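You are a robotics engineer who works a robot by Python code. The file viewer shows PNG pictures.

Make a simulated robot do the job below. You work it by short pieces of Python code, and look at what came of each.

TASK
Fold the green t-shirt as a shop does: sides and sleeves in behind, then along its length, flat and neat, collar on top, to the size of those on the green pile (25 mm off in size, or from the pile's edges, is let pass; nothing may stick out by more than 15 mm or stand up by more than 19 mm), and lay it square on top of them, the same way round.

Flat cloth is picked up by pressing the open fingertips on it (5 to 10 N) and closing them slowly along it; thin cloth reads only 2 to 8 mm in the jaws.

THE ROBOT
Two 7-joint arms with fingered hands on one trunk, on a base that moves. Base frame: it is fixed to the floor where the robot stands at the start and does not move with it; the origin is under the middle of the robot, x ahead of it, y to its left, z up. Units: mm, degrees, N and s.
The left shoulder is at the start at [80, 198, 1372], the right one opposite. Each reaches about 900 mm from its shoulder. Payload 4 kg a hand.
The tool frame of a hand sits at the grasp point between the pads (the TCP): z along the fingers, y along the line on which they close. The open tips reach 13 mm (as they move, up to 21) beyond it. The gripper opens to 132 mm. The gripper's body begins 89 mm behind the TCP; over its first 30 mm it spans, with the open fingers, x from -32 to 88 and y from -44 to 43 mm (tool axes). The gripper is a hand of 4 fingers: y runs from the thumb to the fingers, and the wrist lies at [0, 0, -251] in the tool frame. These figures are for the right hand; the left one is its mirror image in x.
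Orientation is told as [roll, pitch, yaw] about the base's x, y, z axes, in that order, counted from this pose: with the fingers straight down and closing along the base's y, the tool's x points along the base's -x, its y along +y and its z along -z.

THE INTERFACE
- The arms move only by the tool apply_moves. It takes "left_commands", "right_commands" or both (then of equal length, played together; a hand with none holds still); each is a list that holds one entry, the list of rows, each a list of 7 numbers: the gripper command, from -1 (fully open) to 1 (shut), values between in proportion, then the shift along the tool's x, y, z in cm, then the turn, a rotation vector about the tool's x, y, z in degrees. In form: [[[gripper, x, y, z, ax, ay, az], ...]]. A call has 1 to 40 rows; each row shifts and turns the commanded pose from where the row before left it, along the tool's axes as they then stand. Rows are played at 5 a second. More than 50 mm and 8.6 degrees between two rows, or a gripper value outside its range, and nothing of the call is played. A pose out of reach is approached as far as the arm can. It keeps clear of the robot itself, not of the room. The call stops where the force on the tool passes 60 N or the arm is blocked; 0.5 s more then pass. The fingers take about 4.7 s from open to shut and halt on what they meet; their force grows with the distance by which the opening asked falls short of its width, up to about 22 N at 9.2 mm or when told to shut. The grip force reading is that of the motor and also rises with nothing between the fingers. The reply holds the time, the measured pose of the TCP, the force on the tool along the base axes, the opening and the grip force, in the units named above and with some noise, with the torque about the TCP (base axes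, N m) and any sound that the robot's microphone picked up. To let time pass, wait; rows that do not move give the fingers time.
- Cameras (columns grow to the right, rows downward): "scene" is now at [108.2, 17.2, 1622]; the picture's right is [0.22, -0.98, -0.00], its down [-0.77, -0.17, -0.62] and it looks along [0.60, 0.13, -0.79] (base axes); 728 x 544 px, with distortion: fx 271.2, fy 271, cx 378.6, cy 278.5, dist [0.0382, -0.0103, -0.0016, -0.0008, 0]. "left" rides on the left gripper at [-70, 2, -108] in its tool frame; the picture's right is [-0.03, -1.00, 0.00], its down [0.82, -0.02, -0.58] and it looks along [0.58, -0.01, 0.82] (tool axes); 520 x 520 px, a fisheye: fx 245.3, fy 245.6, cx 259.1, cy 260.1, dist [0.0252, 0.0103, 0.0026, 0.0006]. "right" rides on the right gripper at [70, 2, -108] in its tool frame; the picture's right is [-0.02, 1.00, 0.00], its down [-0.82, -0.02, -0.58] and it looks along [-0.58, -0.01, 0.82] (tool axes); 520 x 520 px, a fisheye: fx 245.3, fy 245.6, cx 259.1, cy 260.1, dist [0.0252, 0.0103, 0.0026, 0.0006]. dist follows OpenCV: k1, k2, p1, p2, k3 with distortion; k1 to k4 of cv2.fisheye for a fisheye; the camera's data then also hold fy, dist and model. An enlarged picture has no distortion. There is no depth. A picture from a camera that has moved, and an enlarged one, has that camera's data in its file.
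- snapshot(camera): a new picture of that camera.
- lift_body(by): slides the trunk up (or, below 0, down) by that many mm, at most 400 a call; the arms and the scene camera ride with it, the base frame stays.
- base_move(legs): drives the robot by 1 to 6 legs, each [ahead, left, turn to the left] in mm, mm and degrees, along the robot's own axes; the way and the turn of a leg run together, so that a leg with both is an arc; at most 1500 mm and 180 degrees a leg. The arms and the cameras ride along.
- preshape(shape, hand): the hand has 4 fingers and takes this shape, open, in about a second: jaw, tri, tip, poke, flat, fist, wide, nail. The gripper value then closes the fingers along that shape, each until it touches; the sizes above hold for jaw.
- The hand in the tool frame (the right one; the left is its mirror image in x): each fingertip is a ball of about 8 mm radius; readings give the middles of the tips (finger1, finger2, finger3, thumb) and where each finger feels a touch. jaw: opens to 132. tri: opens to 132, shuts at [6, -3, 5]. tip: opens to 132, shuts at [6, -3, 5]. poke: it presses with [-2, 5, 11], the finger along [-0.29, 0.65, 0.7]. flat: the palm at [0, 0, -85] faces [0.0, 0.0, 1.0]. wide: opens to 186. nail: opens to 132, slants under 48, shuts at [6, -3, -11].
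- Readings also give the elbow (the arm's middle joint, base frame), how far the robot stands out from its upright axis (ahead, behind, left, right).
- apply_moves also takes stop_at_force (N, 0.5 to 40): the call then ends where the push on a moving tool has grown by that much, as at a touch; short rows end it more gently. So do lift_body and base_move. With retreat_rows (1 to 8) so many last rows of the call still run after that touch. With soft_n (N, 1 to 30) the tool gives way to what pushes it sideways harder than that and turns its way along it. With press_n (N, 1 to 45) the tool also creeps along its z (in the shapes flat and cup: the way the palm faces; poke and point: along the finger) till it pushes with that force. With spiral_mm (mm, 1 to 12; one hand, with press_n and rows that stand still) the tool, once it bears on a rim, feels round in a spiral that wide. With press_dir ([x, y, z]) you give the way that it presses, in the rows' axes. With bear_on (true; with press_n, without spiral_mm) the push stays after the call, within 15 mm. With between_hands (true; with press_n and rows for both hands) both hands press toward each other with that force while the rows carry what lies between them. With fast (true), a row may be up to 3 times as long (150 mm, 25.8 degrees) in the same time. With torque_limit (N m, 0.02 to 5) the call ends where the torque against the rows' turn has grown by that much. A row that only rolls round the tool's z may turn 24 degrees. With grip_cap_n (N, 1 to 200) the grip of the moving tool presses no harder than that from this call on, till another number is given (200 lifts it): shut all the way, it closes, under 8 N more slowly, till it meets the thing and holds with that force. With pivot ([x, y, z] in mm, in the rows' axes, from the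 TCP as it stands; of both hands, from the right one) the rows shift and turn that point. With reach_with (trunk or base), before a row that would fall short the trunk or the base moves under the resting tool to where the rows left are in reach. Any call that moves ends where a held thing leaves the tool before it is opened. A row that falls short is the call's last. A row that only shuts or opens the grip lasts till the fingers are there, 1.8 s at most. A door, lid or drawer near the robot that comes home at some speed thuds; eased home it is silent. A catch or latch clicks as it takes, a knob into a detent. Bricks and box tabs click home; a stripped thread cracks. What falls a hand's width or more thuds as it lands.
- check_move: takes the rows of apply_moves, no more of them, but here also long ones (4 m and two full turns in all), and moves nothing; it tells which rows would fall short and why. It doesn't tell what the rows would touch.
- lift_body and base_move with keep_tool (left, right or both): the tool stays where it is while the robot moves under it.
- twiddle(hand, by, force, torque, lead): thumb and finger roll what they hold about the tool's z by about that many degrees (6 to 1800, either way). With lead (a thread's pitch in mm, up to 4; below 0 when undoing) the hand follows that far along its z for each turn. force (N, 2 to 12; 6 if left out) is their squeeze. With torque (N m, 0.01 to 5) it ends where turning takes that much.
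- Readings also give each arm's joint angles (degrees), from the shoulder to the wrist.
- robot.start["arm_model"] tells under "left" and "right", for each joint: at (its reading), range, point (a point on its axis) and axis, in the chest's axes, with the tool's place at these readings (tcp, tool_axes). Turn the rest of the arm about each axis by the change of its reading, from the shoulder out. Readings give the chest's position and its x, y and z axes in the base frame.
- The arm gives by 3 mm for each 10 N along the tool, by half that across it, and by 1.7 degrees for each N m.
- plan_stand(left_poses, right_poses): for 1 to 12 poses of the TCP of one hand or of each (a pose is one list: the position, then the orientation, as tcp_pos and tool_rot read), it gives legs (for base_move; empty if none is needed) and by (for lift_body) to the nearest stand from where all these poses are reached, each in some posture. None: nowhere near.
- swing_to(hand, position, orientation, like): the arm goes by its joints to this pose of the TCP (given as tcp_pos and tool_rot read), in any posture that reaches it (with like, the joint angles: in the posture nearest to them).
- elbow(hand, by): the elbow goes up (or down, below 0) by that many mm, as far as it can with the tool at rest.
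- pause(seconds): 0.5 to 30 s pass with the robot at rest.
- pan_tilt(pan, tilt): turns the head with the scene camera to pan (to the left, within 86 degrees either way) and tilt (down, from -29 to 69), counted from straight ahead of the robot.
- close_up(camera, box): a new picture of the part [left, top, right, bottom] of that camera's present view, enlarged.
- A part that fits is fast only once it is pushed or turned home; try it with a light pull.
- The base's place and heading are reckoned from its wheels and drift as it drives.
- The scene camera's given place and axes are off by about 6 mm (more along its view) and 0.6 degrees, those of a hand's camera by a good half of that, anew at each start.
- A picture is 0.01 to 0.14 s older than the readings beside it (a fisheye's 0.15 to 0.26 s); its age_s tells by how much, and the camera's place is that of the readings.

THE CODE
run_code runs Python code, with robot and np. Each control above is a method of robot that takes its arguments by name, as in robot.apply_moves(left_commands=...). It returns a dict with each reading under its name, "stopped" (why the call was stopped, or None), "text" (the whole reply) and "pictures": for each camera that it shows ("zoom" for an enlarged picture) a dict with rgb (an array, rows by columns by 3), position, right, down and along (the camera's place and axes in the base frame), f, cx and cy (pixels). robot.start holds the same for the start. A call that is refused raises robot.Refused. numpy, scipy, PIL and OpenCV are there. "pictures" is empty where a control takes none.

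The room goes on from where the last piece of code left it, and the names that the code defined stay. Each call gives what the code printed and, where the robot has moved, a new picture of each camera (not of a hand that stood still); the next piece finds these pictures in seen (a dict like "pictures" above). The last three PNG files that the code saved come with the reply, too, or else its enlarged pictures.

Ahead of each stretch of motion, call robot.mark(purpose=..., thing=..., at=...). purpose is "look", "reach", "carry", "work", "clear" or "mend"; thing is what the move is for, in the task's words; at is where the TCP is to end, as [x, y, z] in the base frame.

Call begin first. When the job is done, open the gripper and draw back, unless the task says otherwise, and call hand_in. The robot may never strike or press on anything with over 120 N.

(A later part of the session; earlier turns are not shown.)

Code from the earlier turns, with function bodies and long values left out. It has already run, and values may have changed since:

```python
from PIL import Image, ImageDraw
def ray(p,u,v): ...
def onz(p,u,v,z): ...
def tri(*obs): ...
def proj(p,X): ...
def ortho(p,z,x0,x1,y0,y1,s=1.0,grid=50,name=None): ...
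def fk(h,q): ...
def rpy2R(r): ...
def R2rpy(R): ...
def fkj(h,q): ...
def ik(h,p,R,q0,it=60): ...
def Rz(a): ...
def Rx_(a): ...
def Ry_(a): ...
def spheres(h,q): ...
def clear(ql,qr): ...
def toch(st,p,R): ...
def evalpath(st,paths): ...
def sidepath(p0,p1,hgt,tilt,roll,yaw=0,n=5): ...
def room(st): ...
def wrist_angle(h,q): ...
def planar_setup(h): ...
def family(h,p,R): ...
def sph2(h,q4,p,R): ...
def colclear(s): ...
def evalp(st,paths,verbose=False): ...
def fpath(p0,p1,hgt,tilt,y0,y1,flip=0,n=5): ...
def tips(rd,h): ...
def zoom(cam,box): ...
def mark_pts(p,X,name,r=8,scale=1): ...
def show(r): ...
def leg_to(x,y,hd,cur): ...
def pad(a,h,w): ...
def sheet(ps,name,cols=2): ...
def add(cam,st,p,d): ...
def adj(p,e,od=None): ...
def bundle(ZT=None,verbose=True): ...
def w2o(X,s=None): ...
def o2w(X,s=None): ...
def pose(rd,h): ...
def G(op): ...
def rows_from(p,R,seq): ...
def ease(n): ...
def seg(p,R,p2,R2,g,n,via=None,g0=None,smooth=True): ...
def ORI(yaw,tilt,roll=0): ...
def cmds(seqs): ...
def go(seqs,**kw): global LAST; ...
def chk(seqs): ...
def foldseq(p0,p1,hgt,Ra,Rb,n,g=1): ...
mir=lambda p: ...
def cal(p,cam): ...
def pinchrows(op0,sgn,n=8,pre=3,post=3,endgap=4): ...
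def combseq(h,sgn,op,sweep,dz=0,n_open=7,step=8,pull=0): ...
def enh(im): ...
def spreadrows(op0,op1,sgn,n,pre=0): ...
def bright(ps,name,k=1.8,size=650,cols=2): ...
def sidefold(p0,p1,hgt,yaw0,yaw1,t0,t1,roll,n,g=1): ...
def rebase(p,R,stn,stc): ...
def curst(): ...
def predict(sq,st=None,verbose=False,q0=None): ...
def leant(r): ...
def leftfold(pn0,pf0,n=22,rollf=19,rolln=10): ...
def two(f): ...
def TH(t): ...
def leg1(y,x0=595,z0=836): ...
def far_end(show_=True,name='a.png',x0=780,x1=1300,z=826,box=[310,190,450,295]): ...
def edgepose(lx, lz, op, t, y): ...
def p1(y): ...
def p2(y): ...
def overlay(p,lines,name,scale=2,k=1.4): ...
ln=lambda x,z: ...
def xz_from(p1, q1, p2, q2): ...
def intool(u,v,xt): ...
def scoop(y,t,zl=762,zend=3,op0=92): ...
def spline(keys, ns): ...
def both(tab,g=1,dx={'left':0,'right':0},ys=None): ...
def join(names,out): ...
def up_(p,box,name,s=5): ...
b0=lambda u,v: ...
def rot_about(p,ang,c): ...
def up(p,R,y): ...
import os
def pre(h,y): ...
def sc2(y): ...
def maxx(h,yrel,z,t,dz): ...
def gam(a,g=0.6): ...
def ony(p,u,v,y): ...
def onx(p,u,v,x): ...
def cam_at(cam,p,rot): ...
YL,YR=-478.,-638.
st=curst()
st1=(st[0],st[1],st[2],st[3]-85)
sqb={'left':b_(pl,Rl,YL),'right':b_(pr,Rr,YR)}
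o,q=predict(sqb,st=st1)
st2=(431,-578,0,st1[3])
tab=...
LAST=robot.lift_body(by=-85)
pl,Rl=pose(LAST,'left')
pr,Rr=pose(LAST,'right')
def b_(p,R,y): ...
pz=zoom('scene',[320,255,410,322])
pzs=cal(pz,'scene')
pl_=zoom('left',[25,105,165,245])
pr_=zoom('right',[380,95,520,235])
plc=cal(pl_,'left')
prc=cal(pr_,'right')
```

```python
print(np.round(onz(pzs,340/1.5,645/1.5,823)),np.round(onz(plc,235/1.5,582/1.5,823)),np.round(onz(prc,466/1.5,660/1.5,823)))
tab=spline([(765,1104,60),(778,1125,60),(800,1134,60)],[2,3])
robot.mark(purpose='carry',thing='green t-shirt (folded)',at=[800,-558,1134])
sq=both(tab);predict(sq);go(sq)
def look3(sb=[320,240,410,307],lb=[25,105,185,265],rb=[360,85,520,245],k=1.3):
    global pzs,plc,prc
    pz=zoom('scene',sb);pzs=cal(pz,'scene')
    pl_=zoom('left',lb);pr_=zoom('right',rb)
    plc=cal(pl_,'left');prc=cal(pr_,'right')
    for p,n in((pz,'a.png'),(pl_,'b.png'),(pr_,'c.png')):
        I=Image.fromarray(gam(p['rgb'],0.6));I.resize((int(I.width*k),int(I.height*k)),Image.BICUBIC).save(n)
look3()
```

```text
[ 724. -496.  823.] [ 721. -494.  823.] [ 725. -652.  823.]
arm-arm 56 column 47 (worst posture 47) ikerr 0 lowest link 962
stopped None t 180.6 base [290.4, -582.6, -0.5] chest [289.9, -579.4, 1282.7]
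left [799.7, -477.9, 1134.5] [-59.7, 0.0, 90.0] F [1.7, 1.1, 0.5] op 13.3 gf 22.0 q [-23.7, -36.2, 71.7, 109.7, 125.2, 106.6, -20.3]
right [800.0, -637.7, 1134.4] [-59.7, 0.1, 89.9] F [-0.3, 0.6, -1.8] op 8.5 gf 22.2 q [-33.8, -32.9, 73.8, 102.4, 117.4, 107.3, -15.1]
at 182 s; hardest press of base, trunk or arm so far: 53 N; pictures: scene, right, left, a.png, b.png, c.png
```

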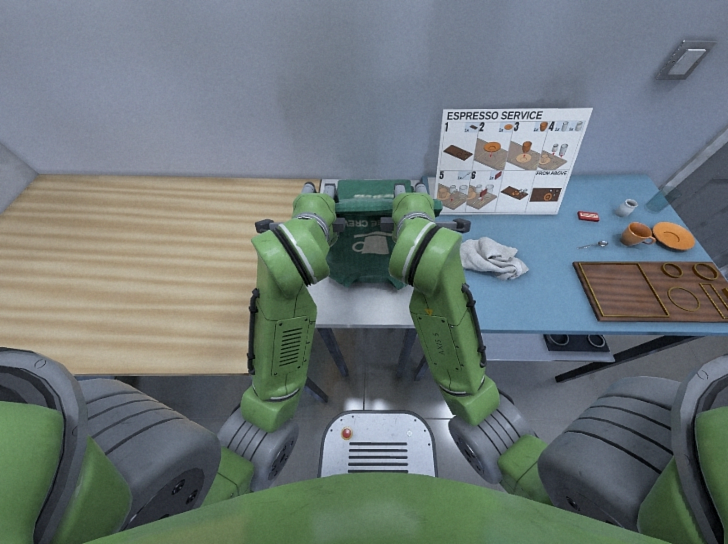

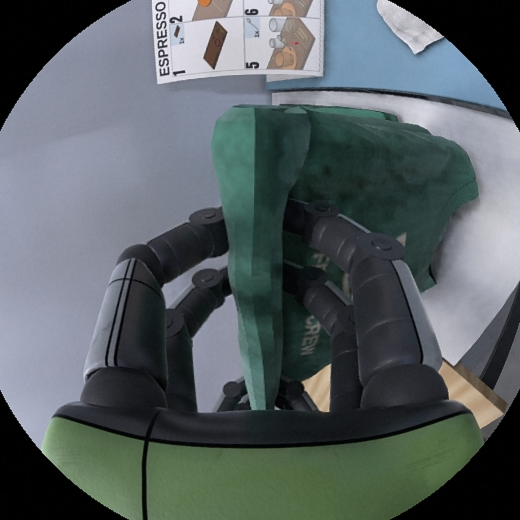

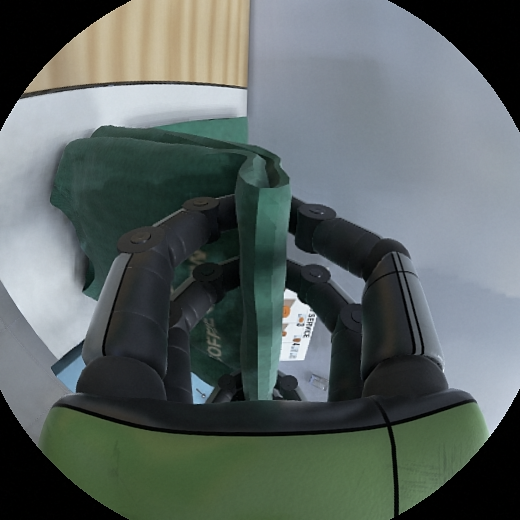

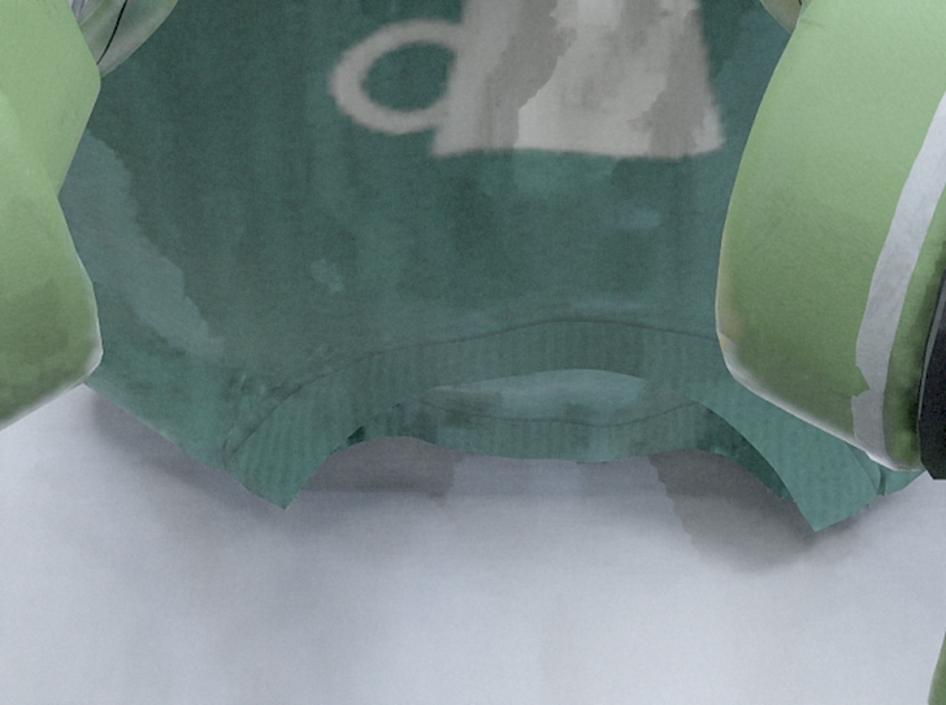

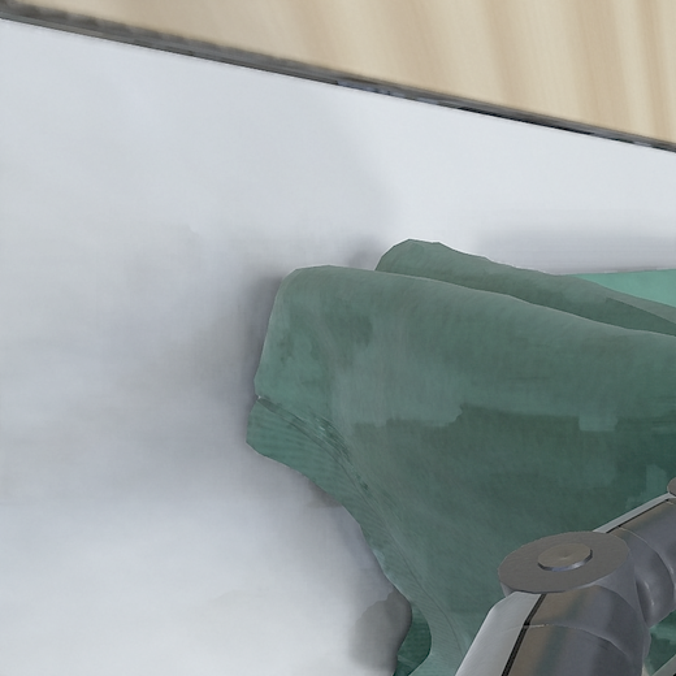

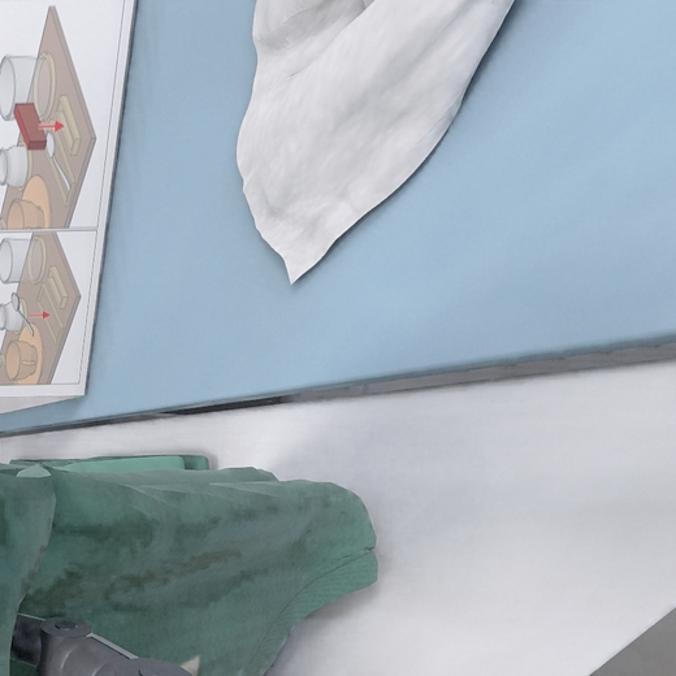

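```python
k=1.3
print(tri((pzs,285/k,508/k),(plc,247/k,440/k)),tri((pzs,817/k,530/k),(prc,378/k,580/k)))
print(tri((pzs,227/k,470/k),(plc,256/k,396/k)),tri((pzs,880/k,495/k),(prc,376/k,548/k)))
for z in (825,840,855):print(z,'L hem',np.round(onz(plc,408/k,240/k,z)),'L sh',np.round(onz(plc,288/k,272/k,z)),'R hem',np.round(onz(prc,270/k,472/k,z)),'R sh',np.round(onz(prc,350/k,492/k,z)))
```

```text
(array([ 778.37134215, -491.2319012 ,  840.39973506]), [1.1, 1.1]) (array([ 765.98781737, -637.8777627 ,  850.68911297]), [0.0, 0.0])
(array([ 789.27007042, -474.44179623,  842.20730456]), [1.4, 1.4]) (array([ 775.89537253, -655.73971411,  851.82907544]), [0.4, 0.4])
825 L hem [ 882. -416.  825.] L sh [ 826. -429.  825.] R hem [ 865. -696.  825.] R sh [ 810. -684.  825.]
840 L hem [ 875. -416.  840.] L sh [ 821. -428.  840.] R hem [ 858. -696.  840.] R sh [ 806. -685.  840.]
855 L hem [ 868. -416.  855.] L sh [ 816. -427.  855.] R hem [ 852. -697.  855.] R sh [ 802. -686.  855.]
at 182 s; hardest press of base, trunk or arm so far: 53 N; pictures: none, as the robot has not moved
```

```python
tab=spline([(800,1134,60),(806,1116,60),(820,1108,60)],[2,2])
robot.mark(purpose='carry',thing='green t-shirt (folded)',at=[930,-558,1108])
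sq=both(tab);go(sq)
cur=LAST['robot x, y, heading']
leg=leg_to(400,cur[1],cur[2],cur);print(leg)
LAST=robot.base_move(legs=[leg]);show(LAST)
look3(sb=[315,245,425,327],lb=[5,105,185,285],rb=[340,85,520,265])
```

```text
stopped None t 183.9 base [290.4, -582.6, -0.5] chest [290.5, -579.4, 1282.7]
left [820.4, -477.9, 1107.8] [-60.1, 0.0, 90.1] F [0.3, 0.5, 1.0] op 13.3 gf 22.0 q [-21.9, -33.4, 65.8, 108.4, 129.7, 99.8, -16.5]
right [820.6, -638.6, 1107.8] [-60.1, -0.4, 90.4] F [0.1, 3.0, 0.2] op 8.5 gf 22.0 q [-30.9, -30.6, 67.8, 102.0, 123.4, 100.2, -11.4]
[109.59582676783319, 0.9564282906217835, 0.0]
stopped None t 186.0 base [401.9, -582.2, -0.6] chest [406.1, -580.5, 1282.7]
left [935.9, -479.4, 1107.1] [-60.1, 0.0, 90.1] F [2.6, 1.5, 1.3] op 13.3 gf 22.4 q [-22.0, -33.4, 65.7, 108.4, 129.6, 99.8, -16.4]
right [935.5, -639.8, 1107.5] [-60.1, -0.4, 90.4] F [2.8, 1.4, 0.3] op 8.5 gf 21.9 q [-31.0, -30.7, 67.8, 102.1, 123.3, 100.3, -11.4]
at 187 s; hardest press of base, trunk or arm so far: 53 N; pictures: scene, right, left, a.png, b.png, c.png
```

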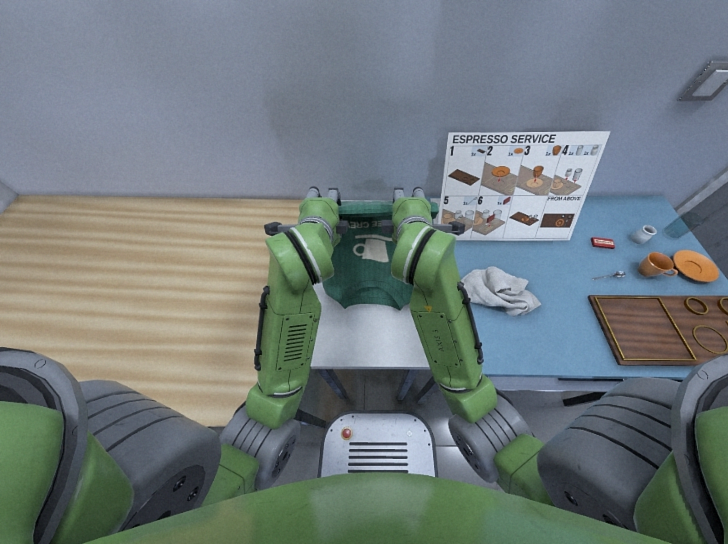

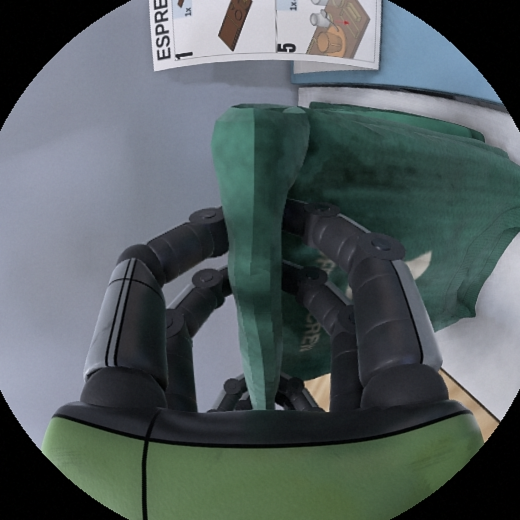

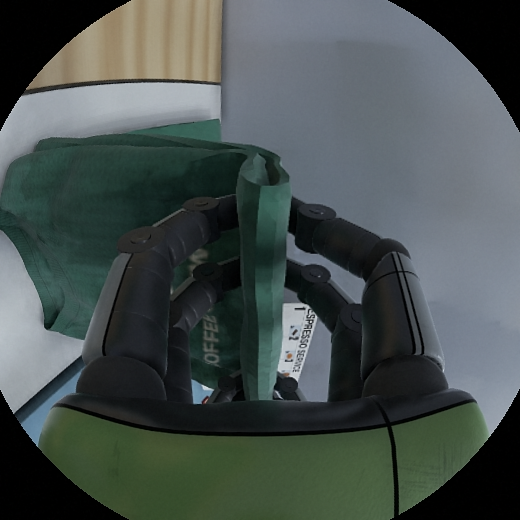

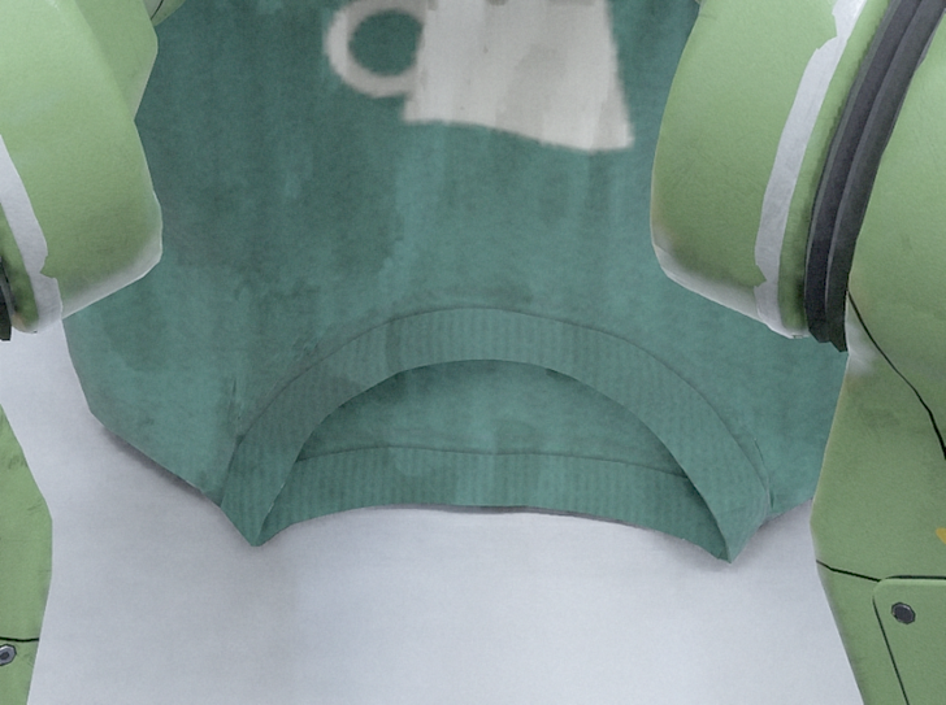

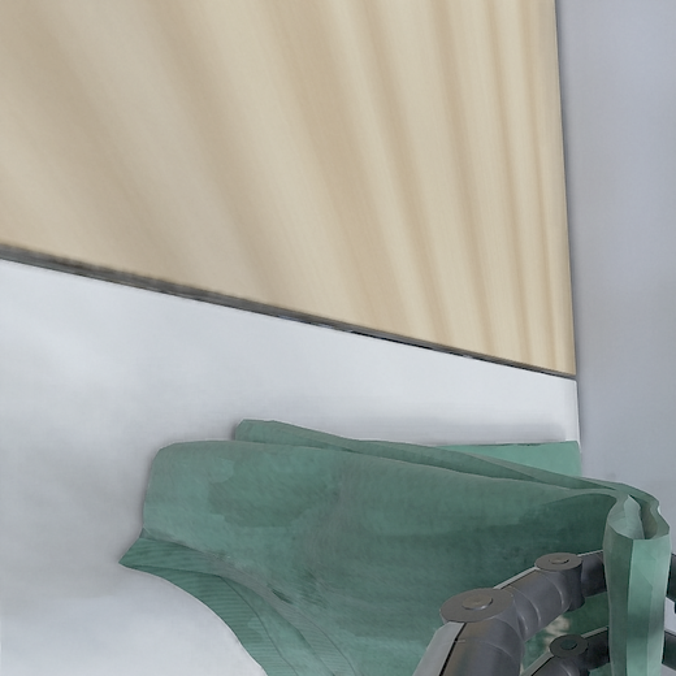

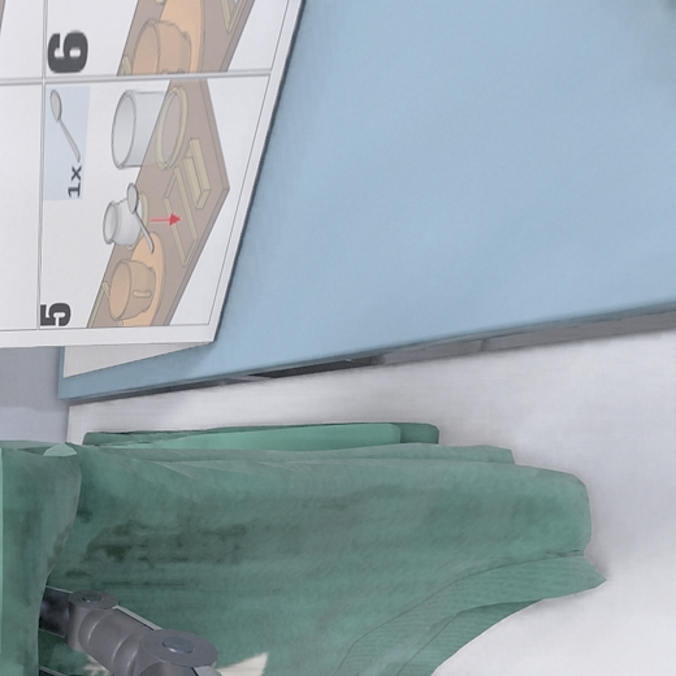

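```python
print('L collar',tri((pzs,256/k,546/k),(plc,119/k,562/k)),'R collar',tri((pzs,730/k,563/k),(prc,606/k,580/k)))
print('L sh',tri((pzs,91/k,412/k),(plc,160/k,449/k)))
for z in (830,850):print(z,'L hem',np.round(onz(plc,240/k,421/k,z)),'R hem',np.round(onz(prc,510/k,449/k,z)),'R sh',np.round(onz(prc,580/k,478/k,z)))
for z in (850,857):print(z,'pile L',np.round(onz(plc,575/k,442/k,z)),np.round(onz(plc,460/k,445/k,z)),'pile R',np.round(onz(prc,398/k,424/k,z)),np.round(onz(prc,250/k,432/k,z)),np.round(onz(prc,160/k,442/k,z)))
print('lower R',np.round(onz(prc,437/k,426/k,835)),np.round(onz(prc,88/k,433/k,835)))
ortho(plc,853,760,1300,-560,-340,s=1.6,name='l.png');ortho(prc,853,760,1300,-800,-580,s=1.6,name='r.png')
A=Image.open('l.png');B=Image.open('r.png');C=Image.new('RGB',(A.width+B.width,A.height));C.paste(A,(0,0));C.paste(B,(A.width,0));C.save('c.png');os.remove('l.png');os.remove('r.png')
```

```text
L collar (array([ 836.60185354, -486.02003761,  820.82096249]), [1.7, 1.7]) R collar (array([ 826.13648876, -644.12665541,  830.79401625]), [0.1, 0.1])
L sh (array([ 878.63242603, -430.22877163,  838.13033818]), [1.2, 1.2])
830 L hem [ 917. -416.  830.] R hem [ 885. -697.  830.] R sh [ 857. -686.  830.]
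850 L hem [ 913. -416.  850.] R hem [ 882. -698.  850.] R sh [ 857. -687.  850.]
850 pile L [1226. -435.  850.] [1051. -432.  850.] pile R [ 929. -710.  850.] [1010. -708.  850.] [1091. -703.  850.]
857 pile L [1217. -434.  857.] [1046. -432.  857.] pile R [ 927. -710.  857.] [1006. -708.  857.] [1085. -703.  857.]
lower R [ 916. -708.  835.] [1212. -713.  835.]
at 187 s; hardest press of base, trunk or arm so far: 53 N; pictures: c.png
```

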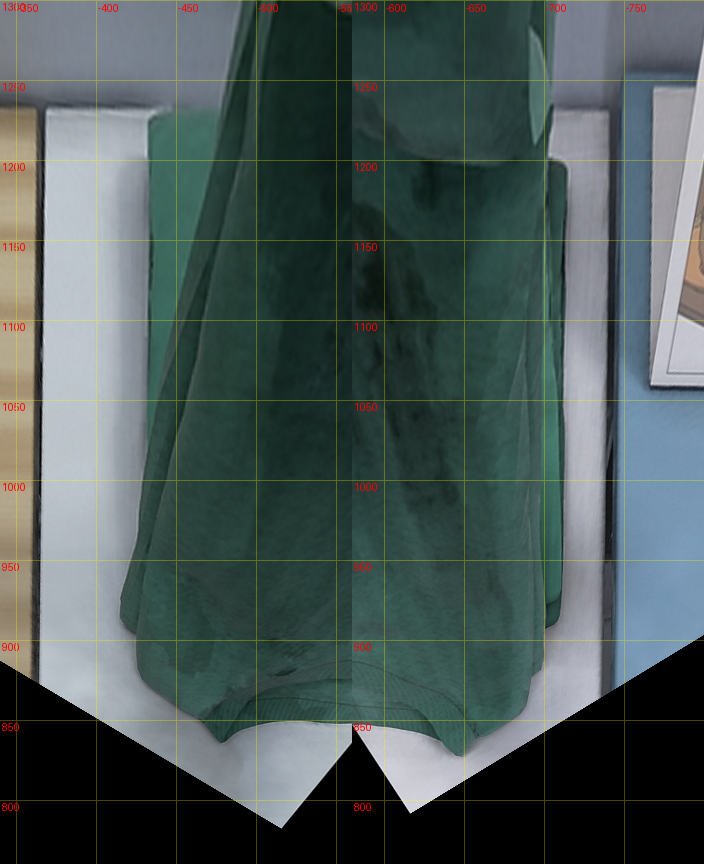

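```python
def lay(keys,ns,offs,g=1):
    # keys (x,z,tilt); offs per key: (dy both, right dx, right dz)
    tab=spline(keys,ns);of=spline(offs,ns)
    return {'left':[(np.array([x,YL+o[0],z]),TH(t),g) for (x,z,t),o in zip(tab,of)],
            'right':[(np.array([x+o[1],YR+o[0],z+o[2]]),TH(t),g) for (x,z,t),o in zip(tab,of)]}
sq=lay([(936,1107,60),(965,1101,50),(995,1090,42)],[4,4],[(-1.5,0,0),(-7,3,6),(-8,4,7)])
o,q=predict(sq);print(np.round(q['left']),np.round(q['right']));chk(sq)
robot.mark(purpose='carry',thing='green t-shirt (folded)',at=[997,-566,1093])
go(sq)
look3(sb=[315,235,425,317],lb=[5,105,205,305],rb=[320,85,520,285])
```

```text
arm-arm 56 column 43 (worst posture 38) ikerr 0 lowest link 967
[-16. -14.  76.  76. 128. 120. -30.] [-22. -10.  76.  71. 125. 120. -27.]
every row is in reach
left fingertips at the last pose, as now bent (base frame): [[990.0, -467.0, 1083.0], [989.0, -503.0, 1082.0], [1004.0, -503.0, 1096.0], [1004.0, -467.0, 1096.0]]
right fingertips at the last pose, as now bent (base frame): [[994.0, -663.0, 1089.0], [995.0, -627.0, 1089.0], [1009.0, -627.0, 1102.0], [1008.0, -663.0, 1101.0]]
stopped None t 188.7 base [401.7, -582.2, -0.6] chest [405.6, -580.4, 1282.7]
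left [993.6, -486.1, 1090.6] [-42.2, 0.0, 89.9] F [0.7, -0.6, 0.0] op 13.3 gf 22.2 q [-16.3, -14.1, 75.8, 77.1, 127.4, 120.6, -30.2]
right [997.3, -645.6, 1097.6] [-42.1, -0.2, 89.9] F [0.0, 0.7, -1.2] op 8.5 gf 21.8 q [-21.7, -10.1, 76.3, 71.7, 124.9, 120.4, -26.9]
at 190 s; hardest press of base, trunk or arm so far: 53 N; pictures: scene, right, left, a.png, b.png, c.png
```

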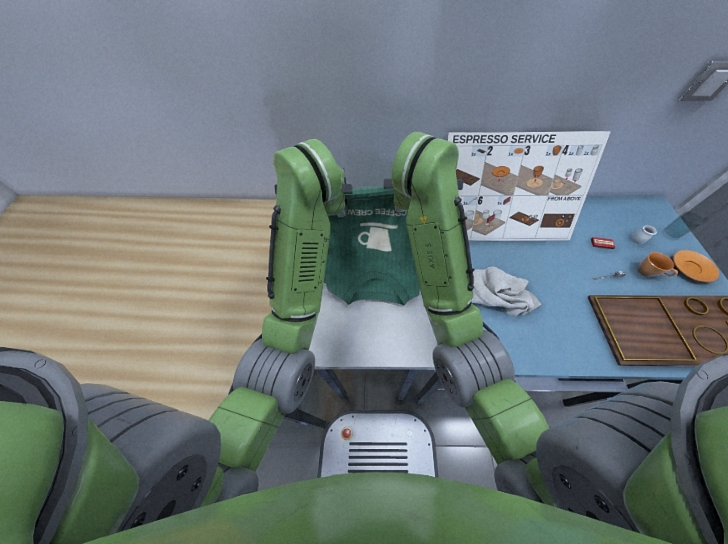

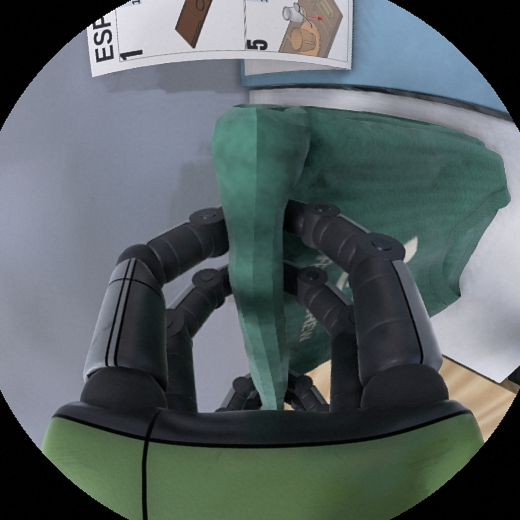

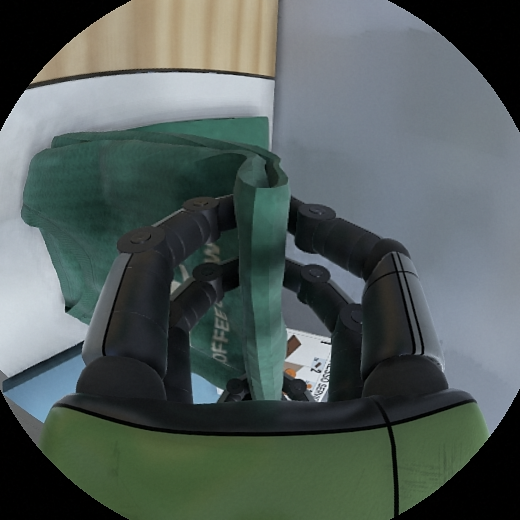

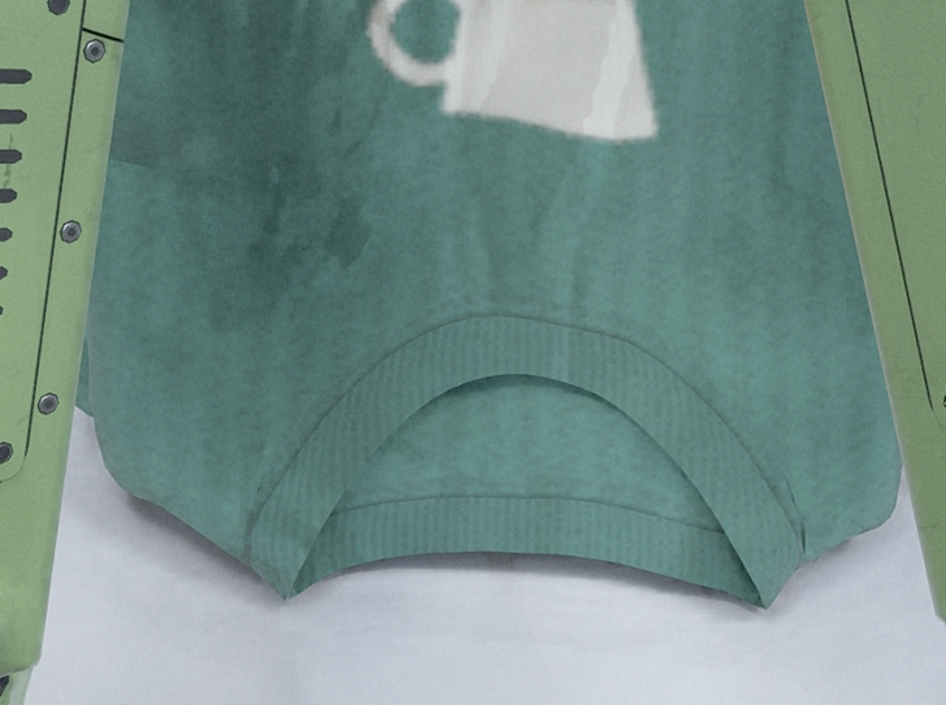

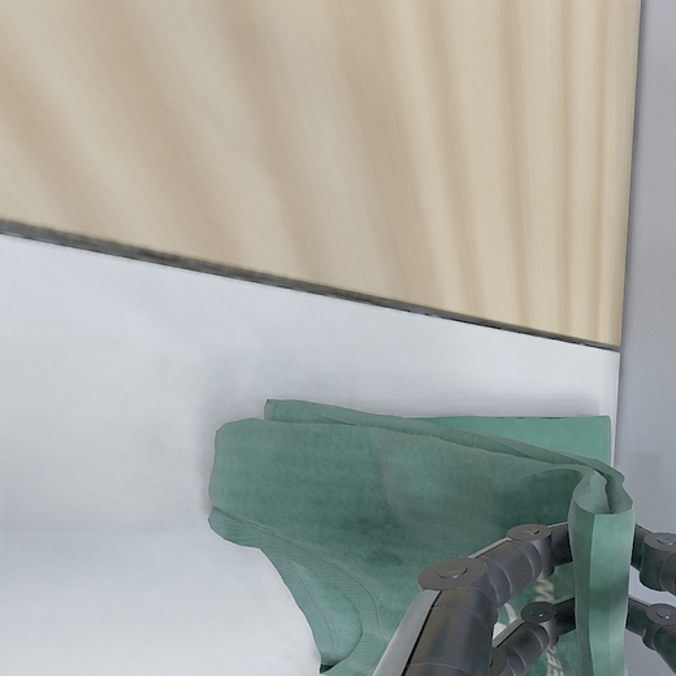

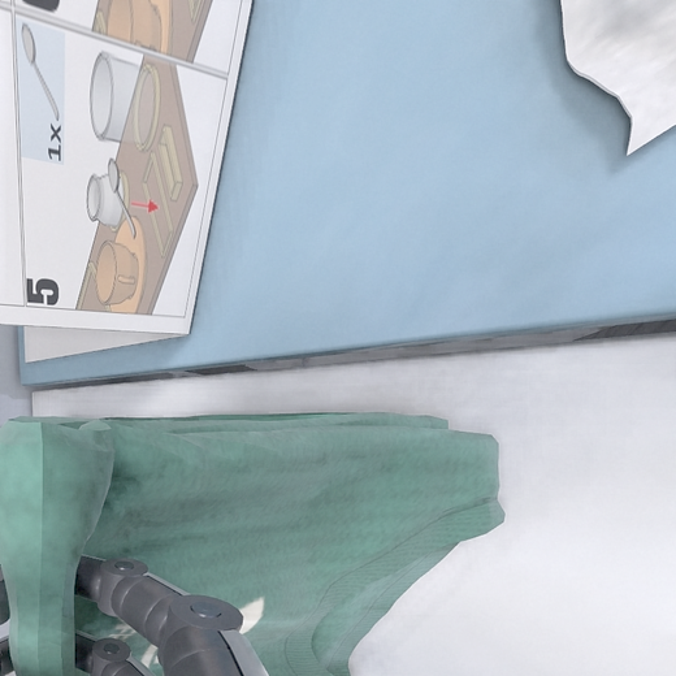

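```python
print('L collar',tri((pzs,286/k,600/k),(plc,209/k,522/k)),'R collar',tri((pzs,766/k,608/k),(prc,504/k,518/k)))
print('L sh',tri((pzs,112/k,482/k),(plc,217/k,431/k)),'R sh',tri((pzs,890/k,520/k),(prc,494/k,438/k)))
def sides(z=853,x0=760,x1=1300,s=1.6):
    a=cal(robot.snapshot(camera='left')['pictures']['left'],'left');b=cal(robot.snapshot(camera='right')['pictures']['right'],'right')
    ortho(plc,z,x0,x1,-570,-350,s=s,name='l.png');ortho(prc,z,x0,x1,-790,-570,s=s,name='r.png')
    A=Image.open('l.png');B=Image.open('r.png');C=Image.new('RGB',(A.width+B.width,A.height));C.paste(A,(0,0));C.paste(B,(A.width,0));C.save('c.png');os.remove('l.png');os.remove('r.png')
sides()
ortho(pzs,853,780,1100,-750,-390,s=2.2,name='b.png');
```

```text
L collar (array([ 845.01478872, -497.49497651,  831.21146329]), [0.7, 0.7]) R collar (array([ 839.62932427, -654.86574344,  836.45477102]), [1.3, 1.3])
L sh (array([ 879.84077785, -439.82266172,  849.48171206]), [0.6, 0.6]) R sh (array([ 867.98551728, -697.43722558,  843.42127263]), [0.7, 0.7])
at 190 s; hardest press of base, trunk or arm so far: 53 N; pictures: c.png, b.png
```

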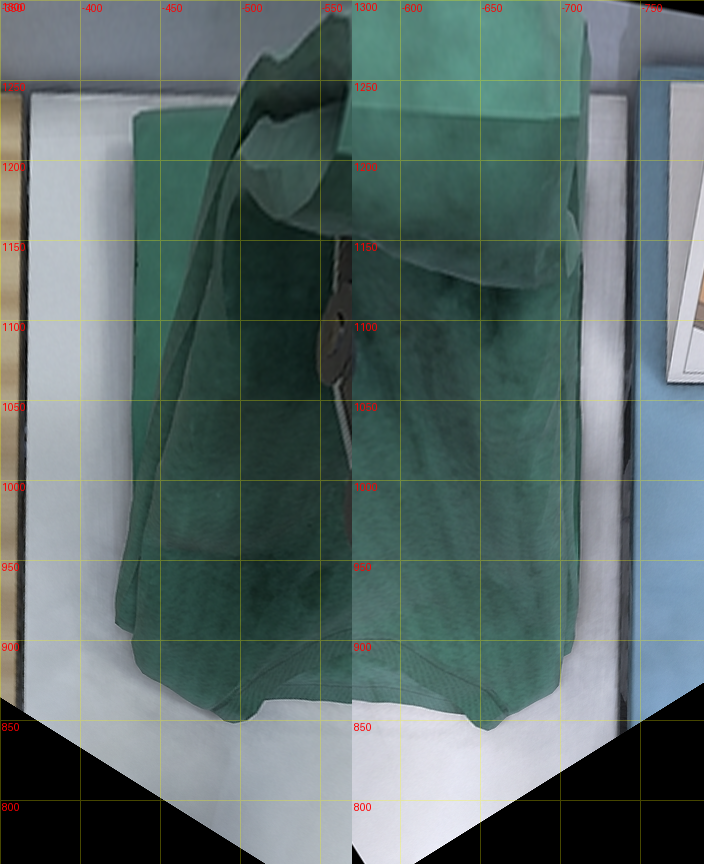

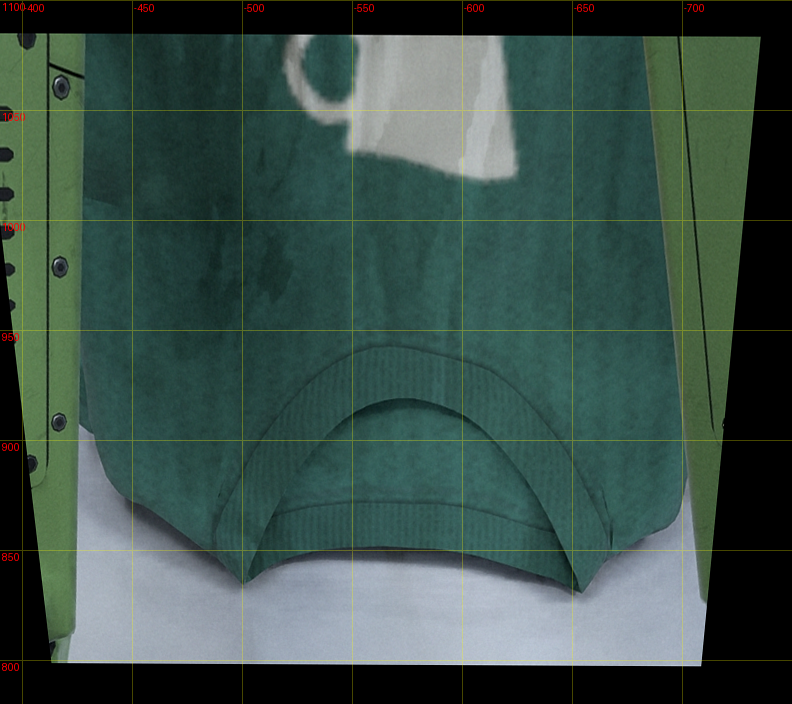

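```python
sq=lay([(995,1090,42),(1032,1052,36),(1076,1003,31),(1113,955,27),(1136,920,25),(1146,905,25)],[4,3,3,3,3],[(-8,4,7),(-6,5,6),(-4,7,4),(-2,8,2),(-1,9,1),(0,9,0)])
o,q=predict(sq);print(np.round(q['left']),np.round(q['right']));chk(sq)
robot.mark(purpose='carry',thing='green t-shirt (folded)',at=[1150,-558,905])
go(sq,stop_at_force=None) if False else go(sq)
look3(sb=[310,195,440,320],lb=[0,60,260,320],rb=[260,50,520,310])
```

```text
arm-arm 56 column 59 (worst posture 44) ikerr 0 lowest link 1015
[ -9.  31.  35.  36. 148.  93. -18.] [-15.  40.  28.  30. 148.  88. -11.]
every row is in reach
left fingertips at the last pose, as now bent (base frame): [[1140.0, -459.0, 898.0], [1139.0, -495.0, 898.0], [1157.0, -495.0, 906.0], [1157.0, -459.0, 906.0]]
right fingertips at the last pose, as now bent (base frame): [[1150.0, -656.0, 898.0], [1149.0, -620.0, 897.0], [1168.0, -620.0, 906.0], [1167.0, -656.0, 906.0]]
stopped None t 194.1 base [401.7, -582.2, -0.6] chest [407.4, -580.2, 1282.7]
left [1146.4, -477.4, 904.2] [-24.9, -0.2, 90.0] F [0.2, 0.1, 0.1] op 12.2 gf 22.0 q [-9.1, 31.0, 34.4, 37.6, 147.6, 93.5, -18.3]
right [1156.0, -639.0, 904.9] [-25.1, 0.4, 89.9] F [-1.4, 1.8, 0.1] op 8.5 gf 21.8 q [-14.7, 39.3, 28.2, 31.7, 147.2, 89.0, -11.8]
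at 195 s; hardest press of base, trunk or arm so far: 53 N; pictures: scene, right, left, a.png, b.png, c.png
```

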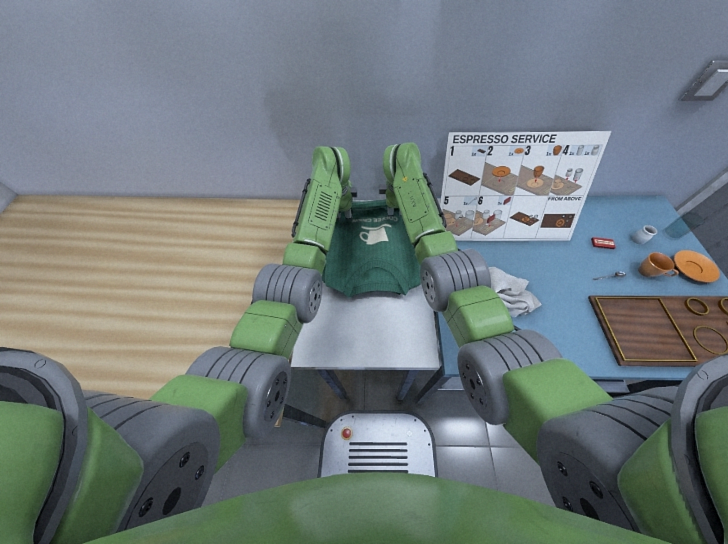

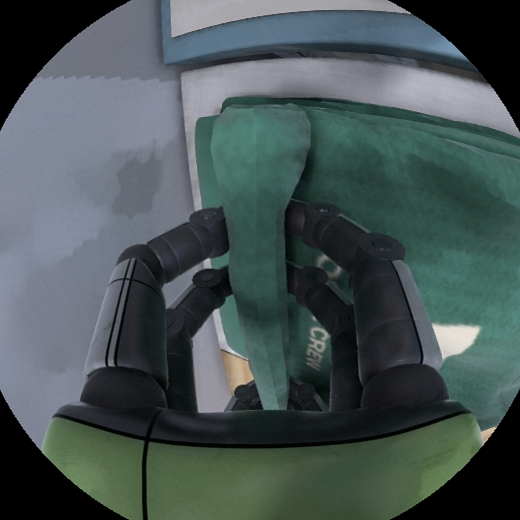

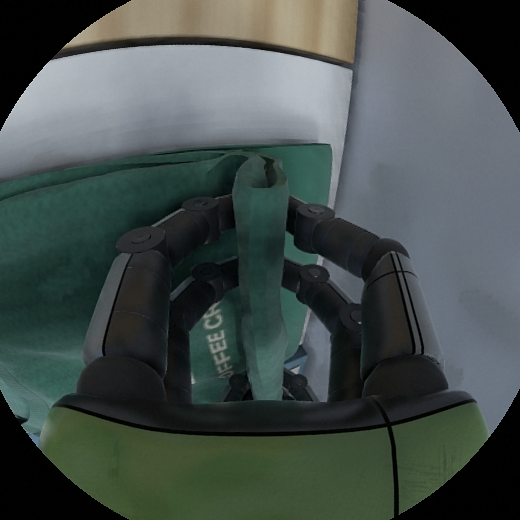

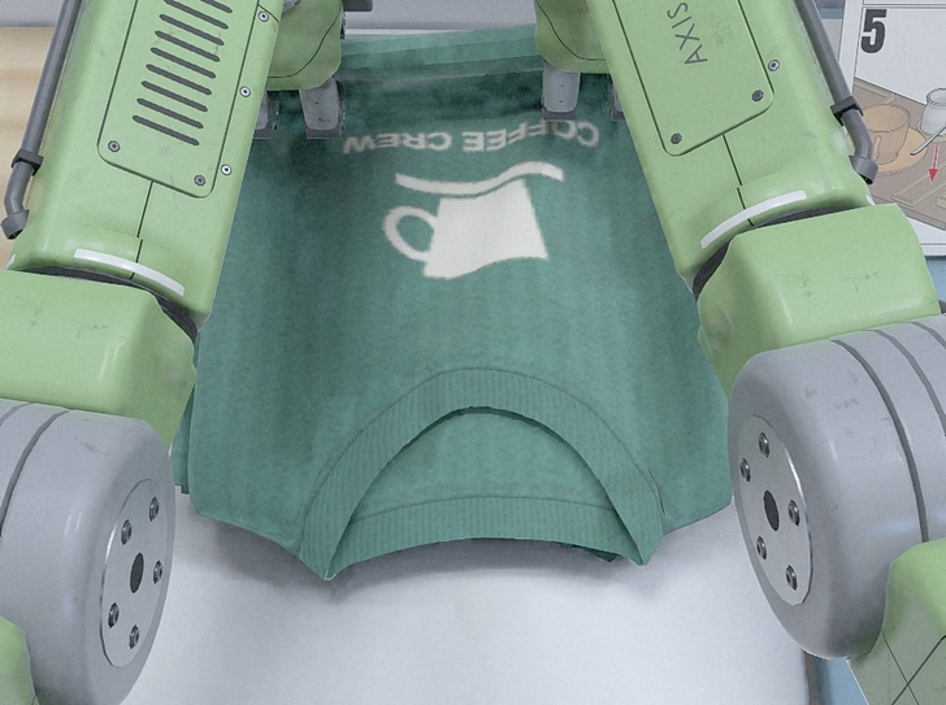

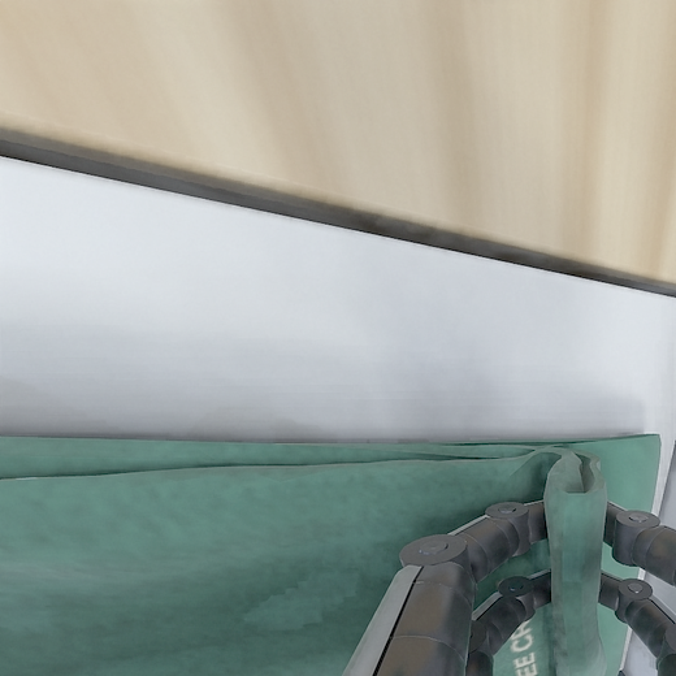

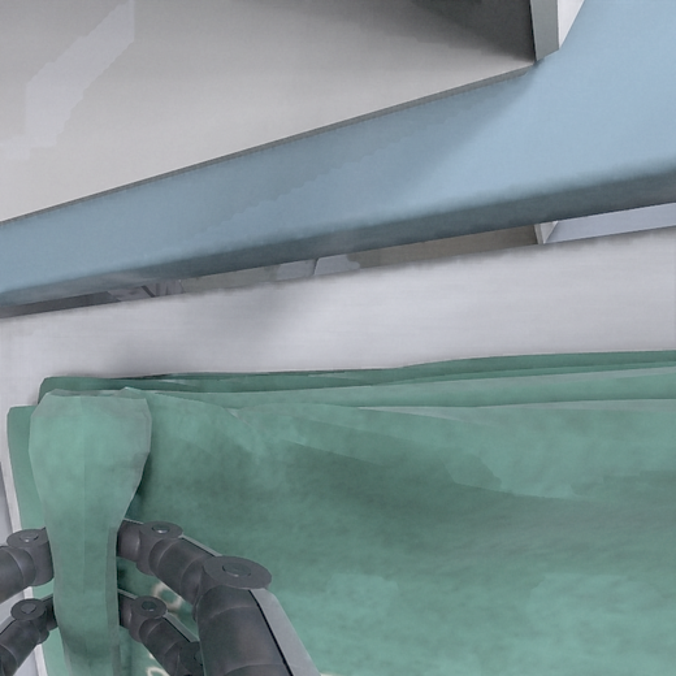

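```python
pz=zoom('scene',[315,225,435,315]);pzs=cal(pz,'scene')
raw=ortho(pzs,862,800,1130,-750,-390,s=2.4,name='b.png');
Image.fromarray(gam(np.array(Image.open('b.png')),0.7)).save('b.png')
pz2=zoom('scene',[340,265,410,317]);pz2c=cal(pz2,'scene');Image.fromarray(gam(pz2['rgb'],0.55)).resize((1092,816),Image.BICUBIC).save('a.png')
a=cal(robot.snapshot(camera='left')['pictures']['left'],'left');b=cal(robot.snapshot(camera='right')['pictures']['right'],'right')
plc,prc=a,b;sides(z=860,x0=900,x1=1300,s=2)
```

```text
at 201 s; hardest press of base, trunk or arm so far: 53 N; pictures: b.png, a.png, c.png
```

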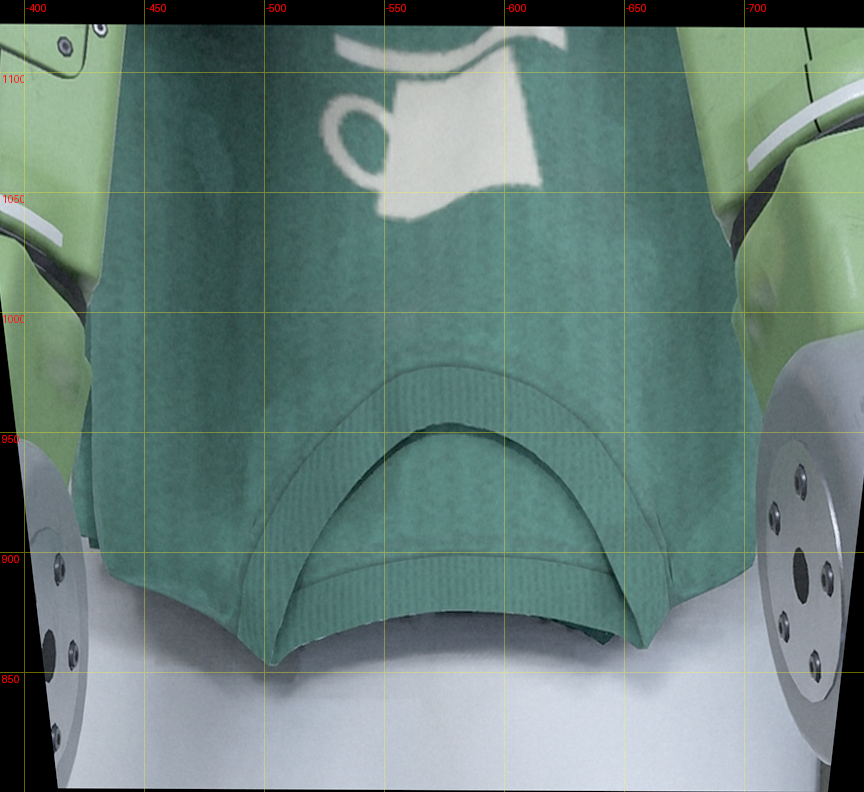

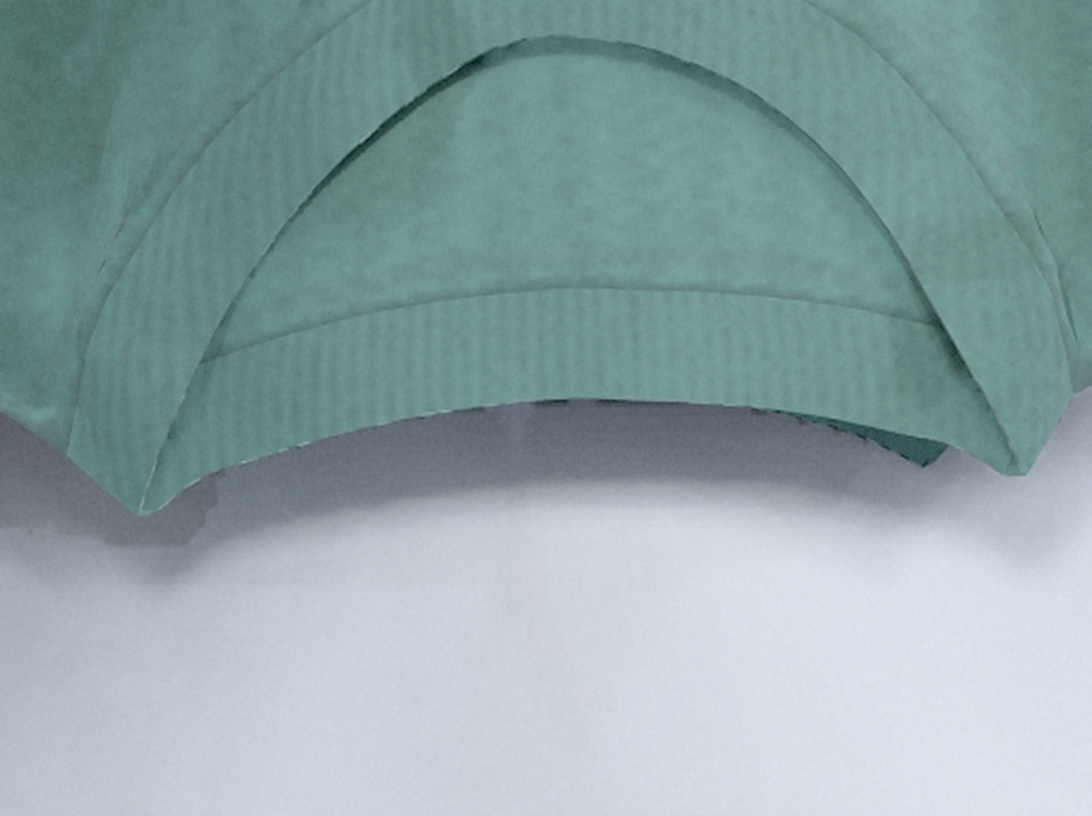

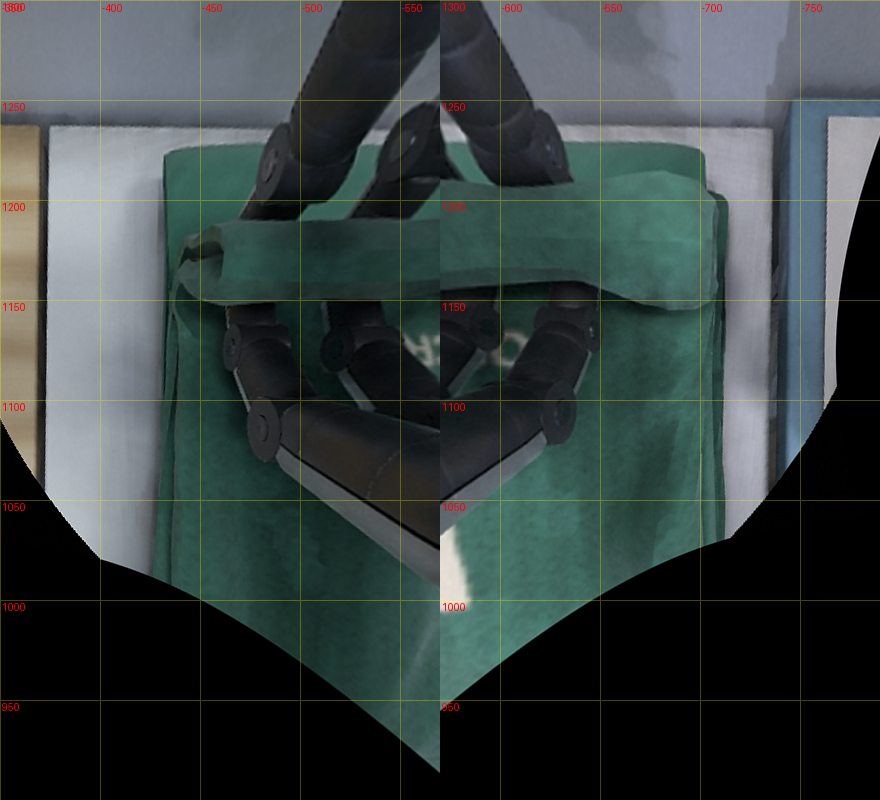

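```python
sq=lay([(1146,905,25),(1156,903,25),(1168,902,25)],[3,3],[(0,9,0),(-1,8,0),(-2,7,0)])
robot.mark(purpose='carry',thing='green t-shirt (folded)',at=[1172,-560,902])
go(sq)
pz=zoom('scene',[315,205,445,305]);pzs=cal(pz,'scene')
raw=ortho(pzs,862,820,1200,-750,-390,s=2.4,name='b.png');
Image.fromarray(gam(np.array(Image.open('b.png')),0.7)).save('b.png')
plc=cal(robot.snapshot(camera='left')['pictures']['left'],'left');prc=cal(robot.snapshot(camera='right')['pictures']['right'],'right');sides(z=860,x0=950,x1=1300,s=2)
```

```text
stopped None t 204.1 base [401.7, -582.2, -0.6] chest [407.7, -580.3, 1282.7]
left [1168.1, -479.7, 901.9] [-24.9, 0.3, 90.1] F [0.0, -0.4, -0.3] op 12.2 gf 22.0 q [-8.8, 38.9, 27.8, 32.6, 150.1, 88.7, -16.3]
right [1175.2, -639.6, 901.5] [-25.1, -0.1, 89.9] F [-2.1, 2.8, 1.0] op 8.5 gf 21.9 q [-14.0, 47.4, 20.8, 27.0, 149.9, 83.7, -9.9]
at 204 s; hardest press of base, trunk or arm so far: 53 N; pictures: scene, right, left, b.png, c.png
```

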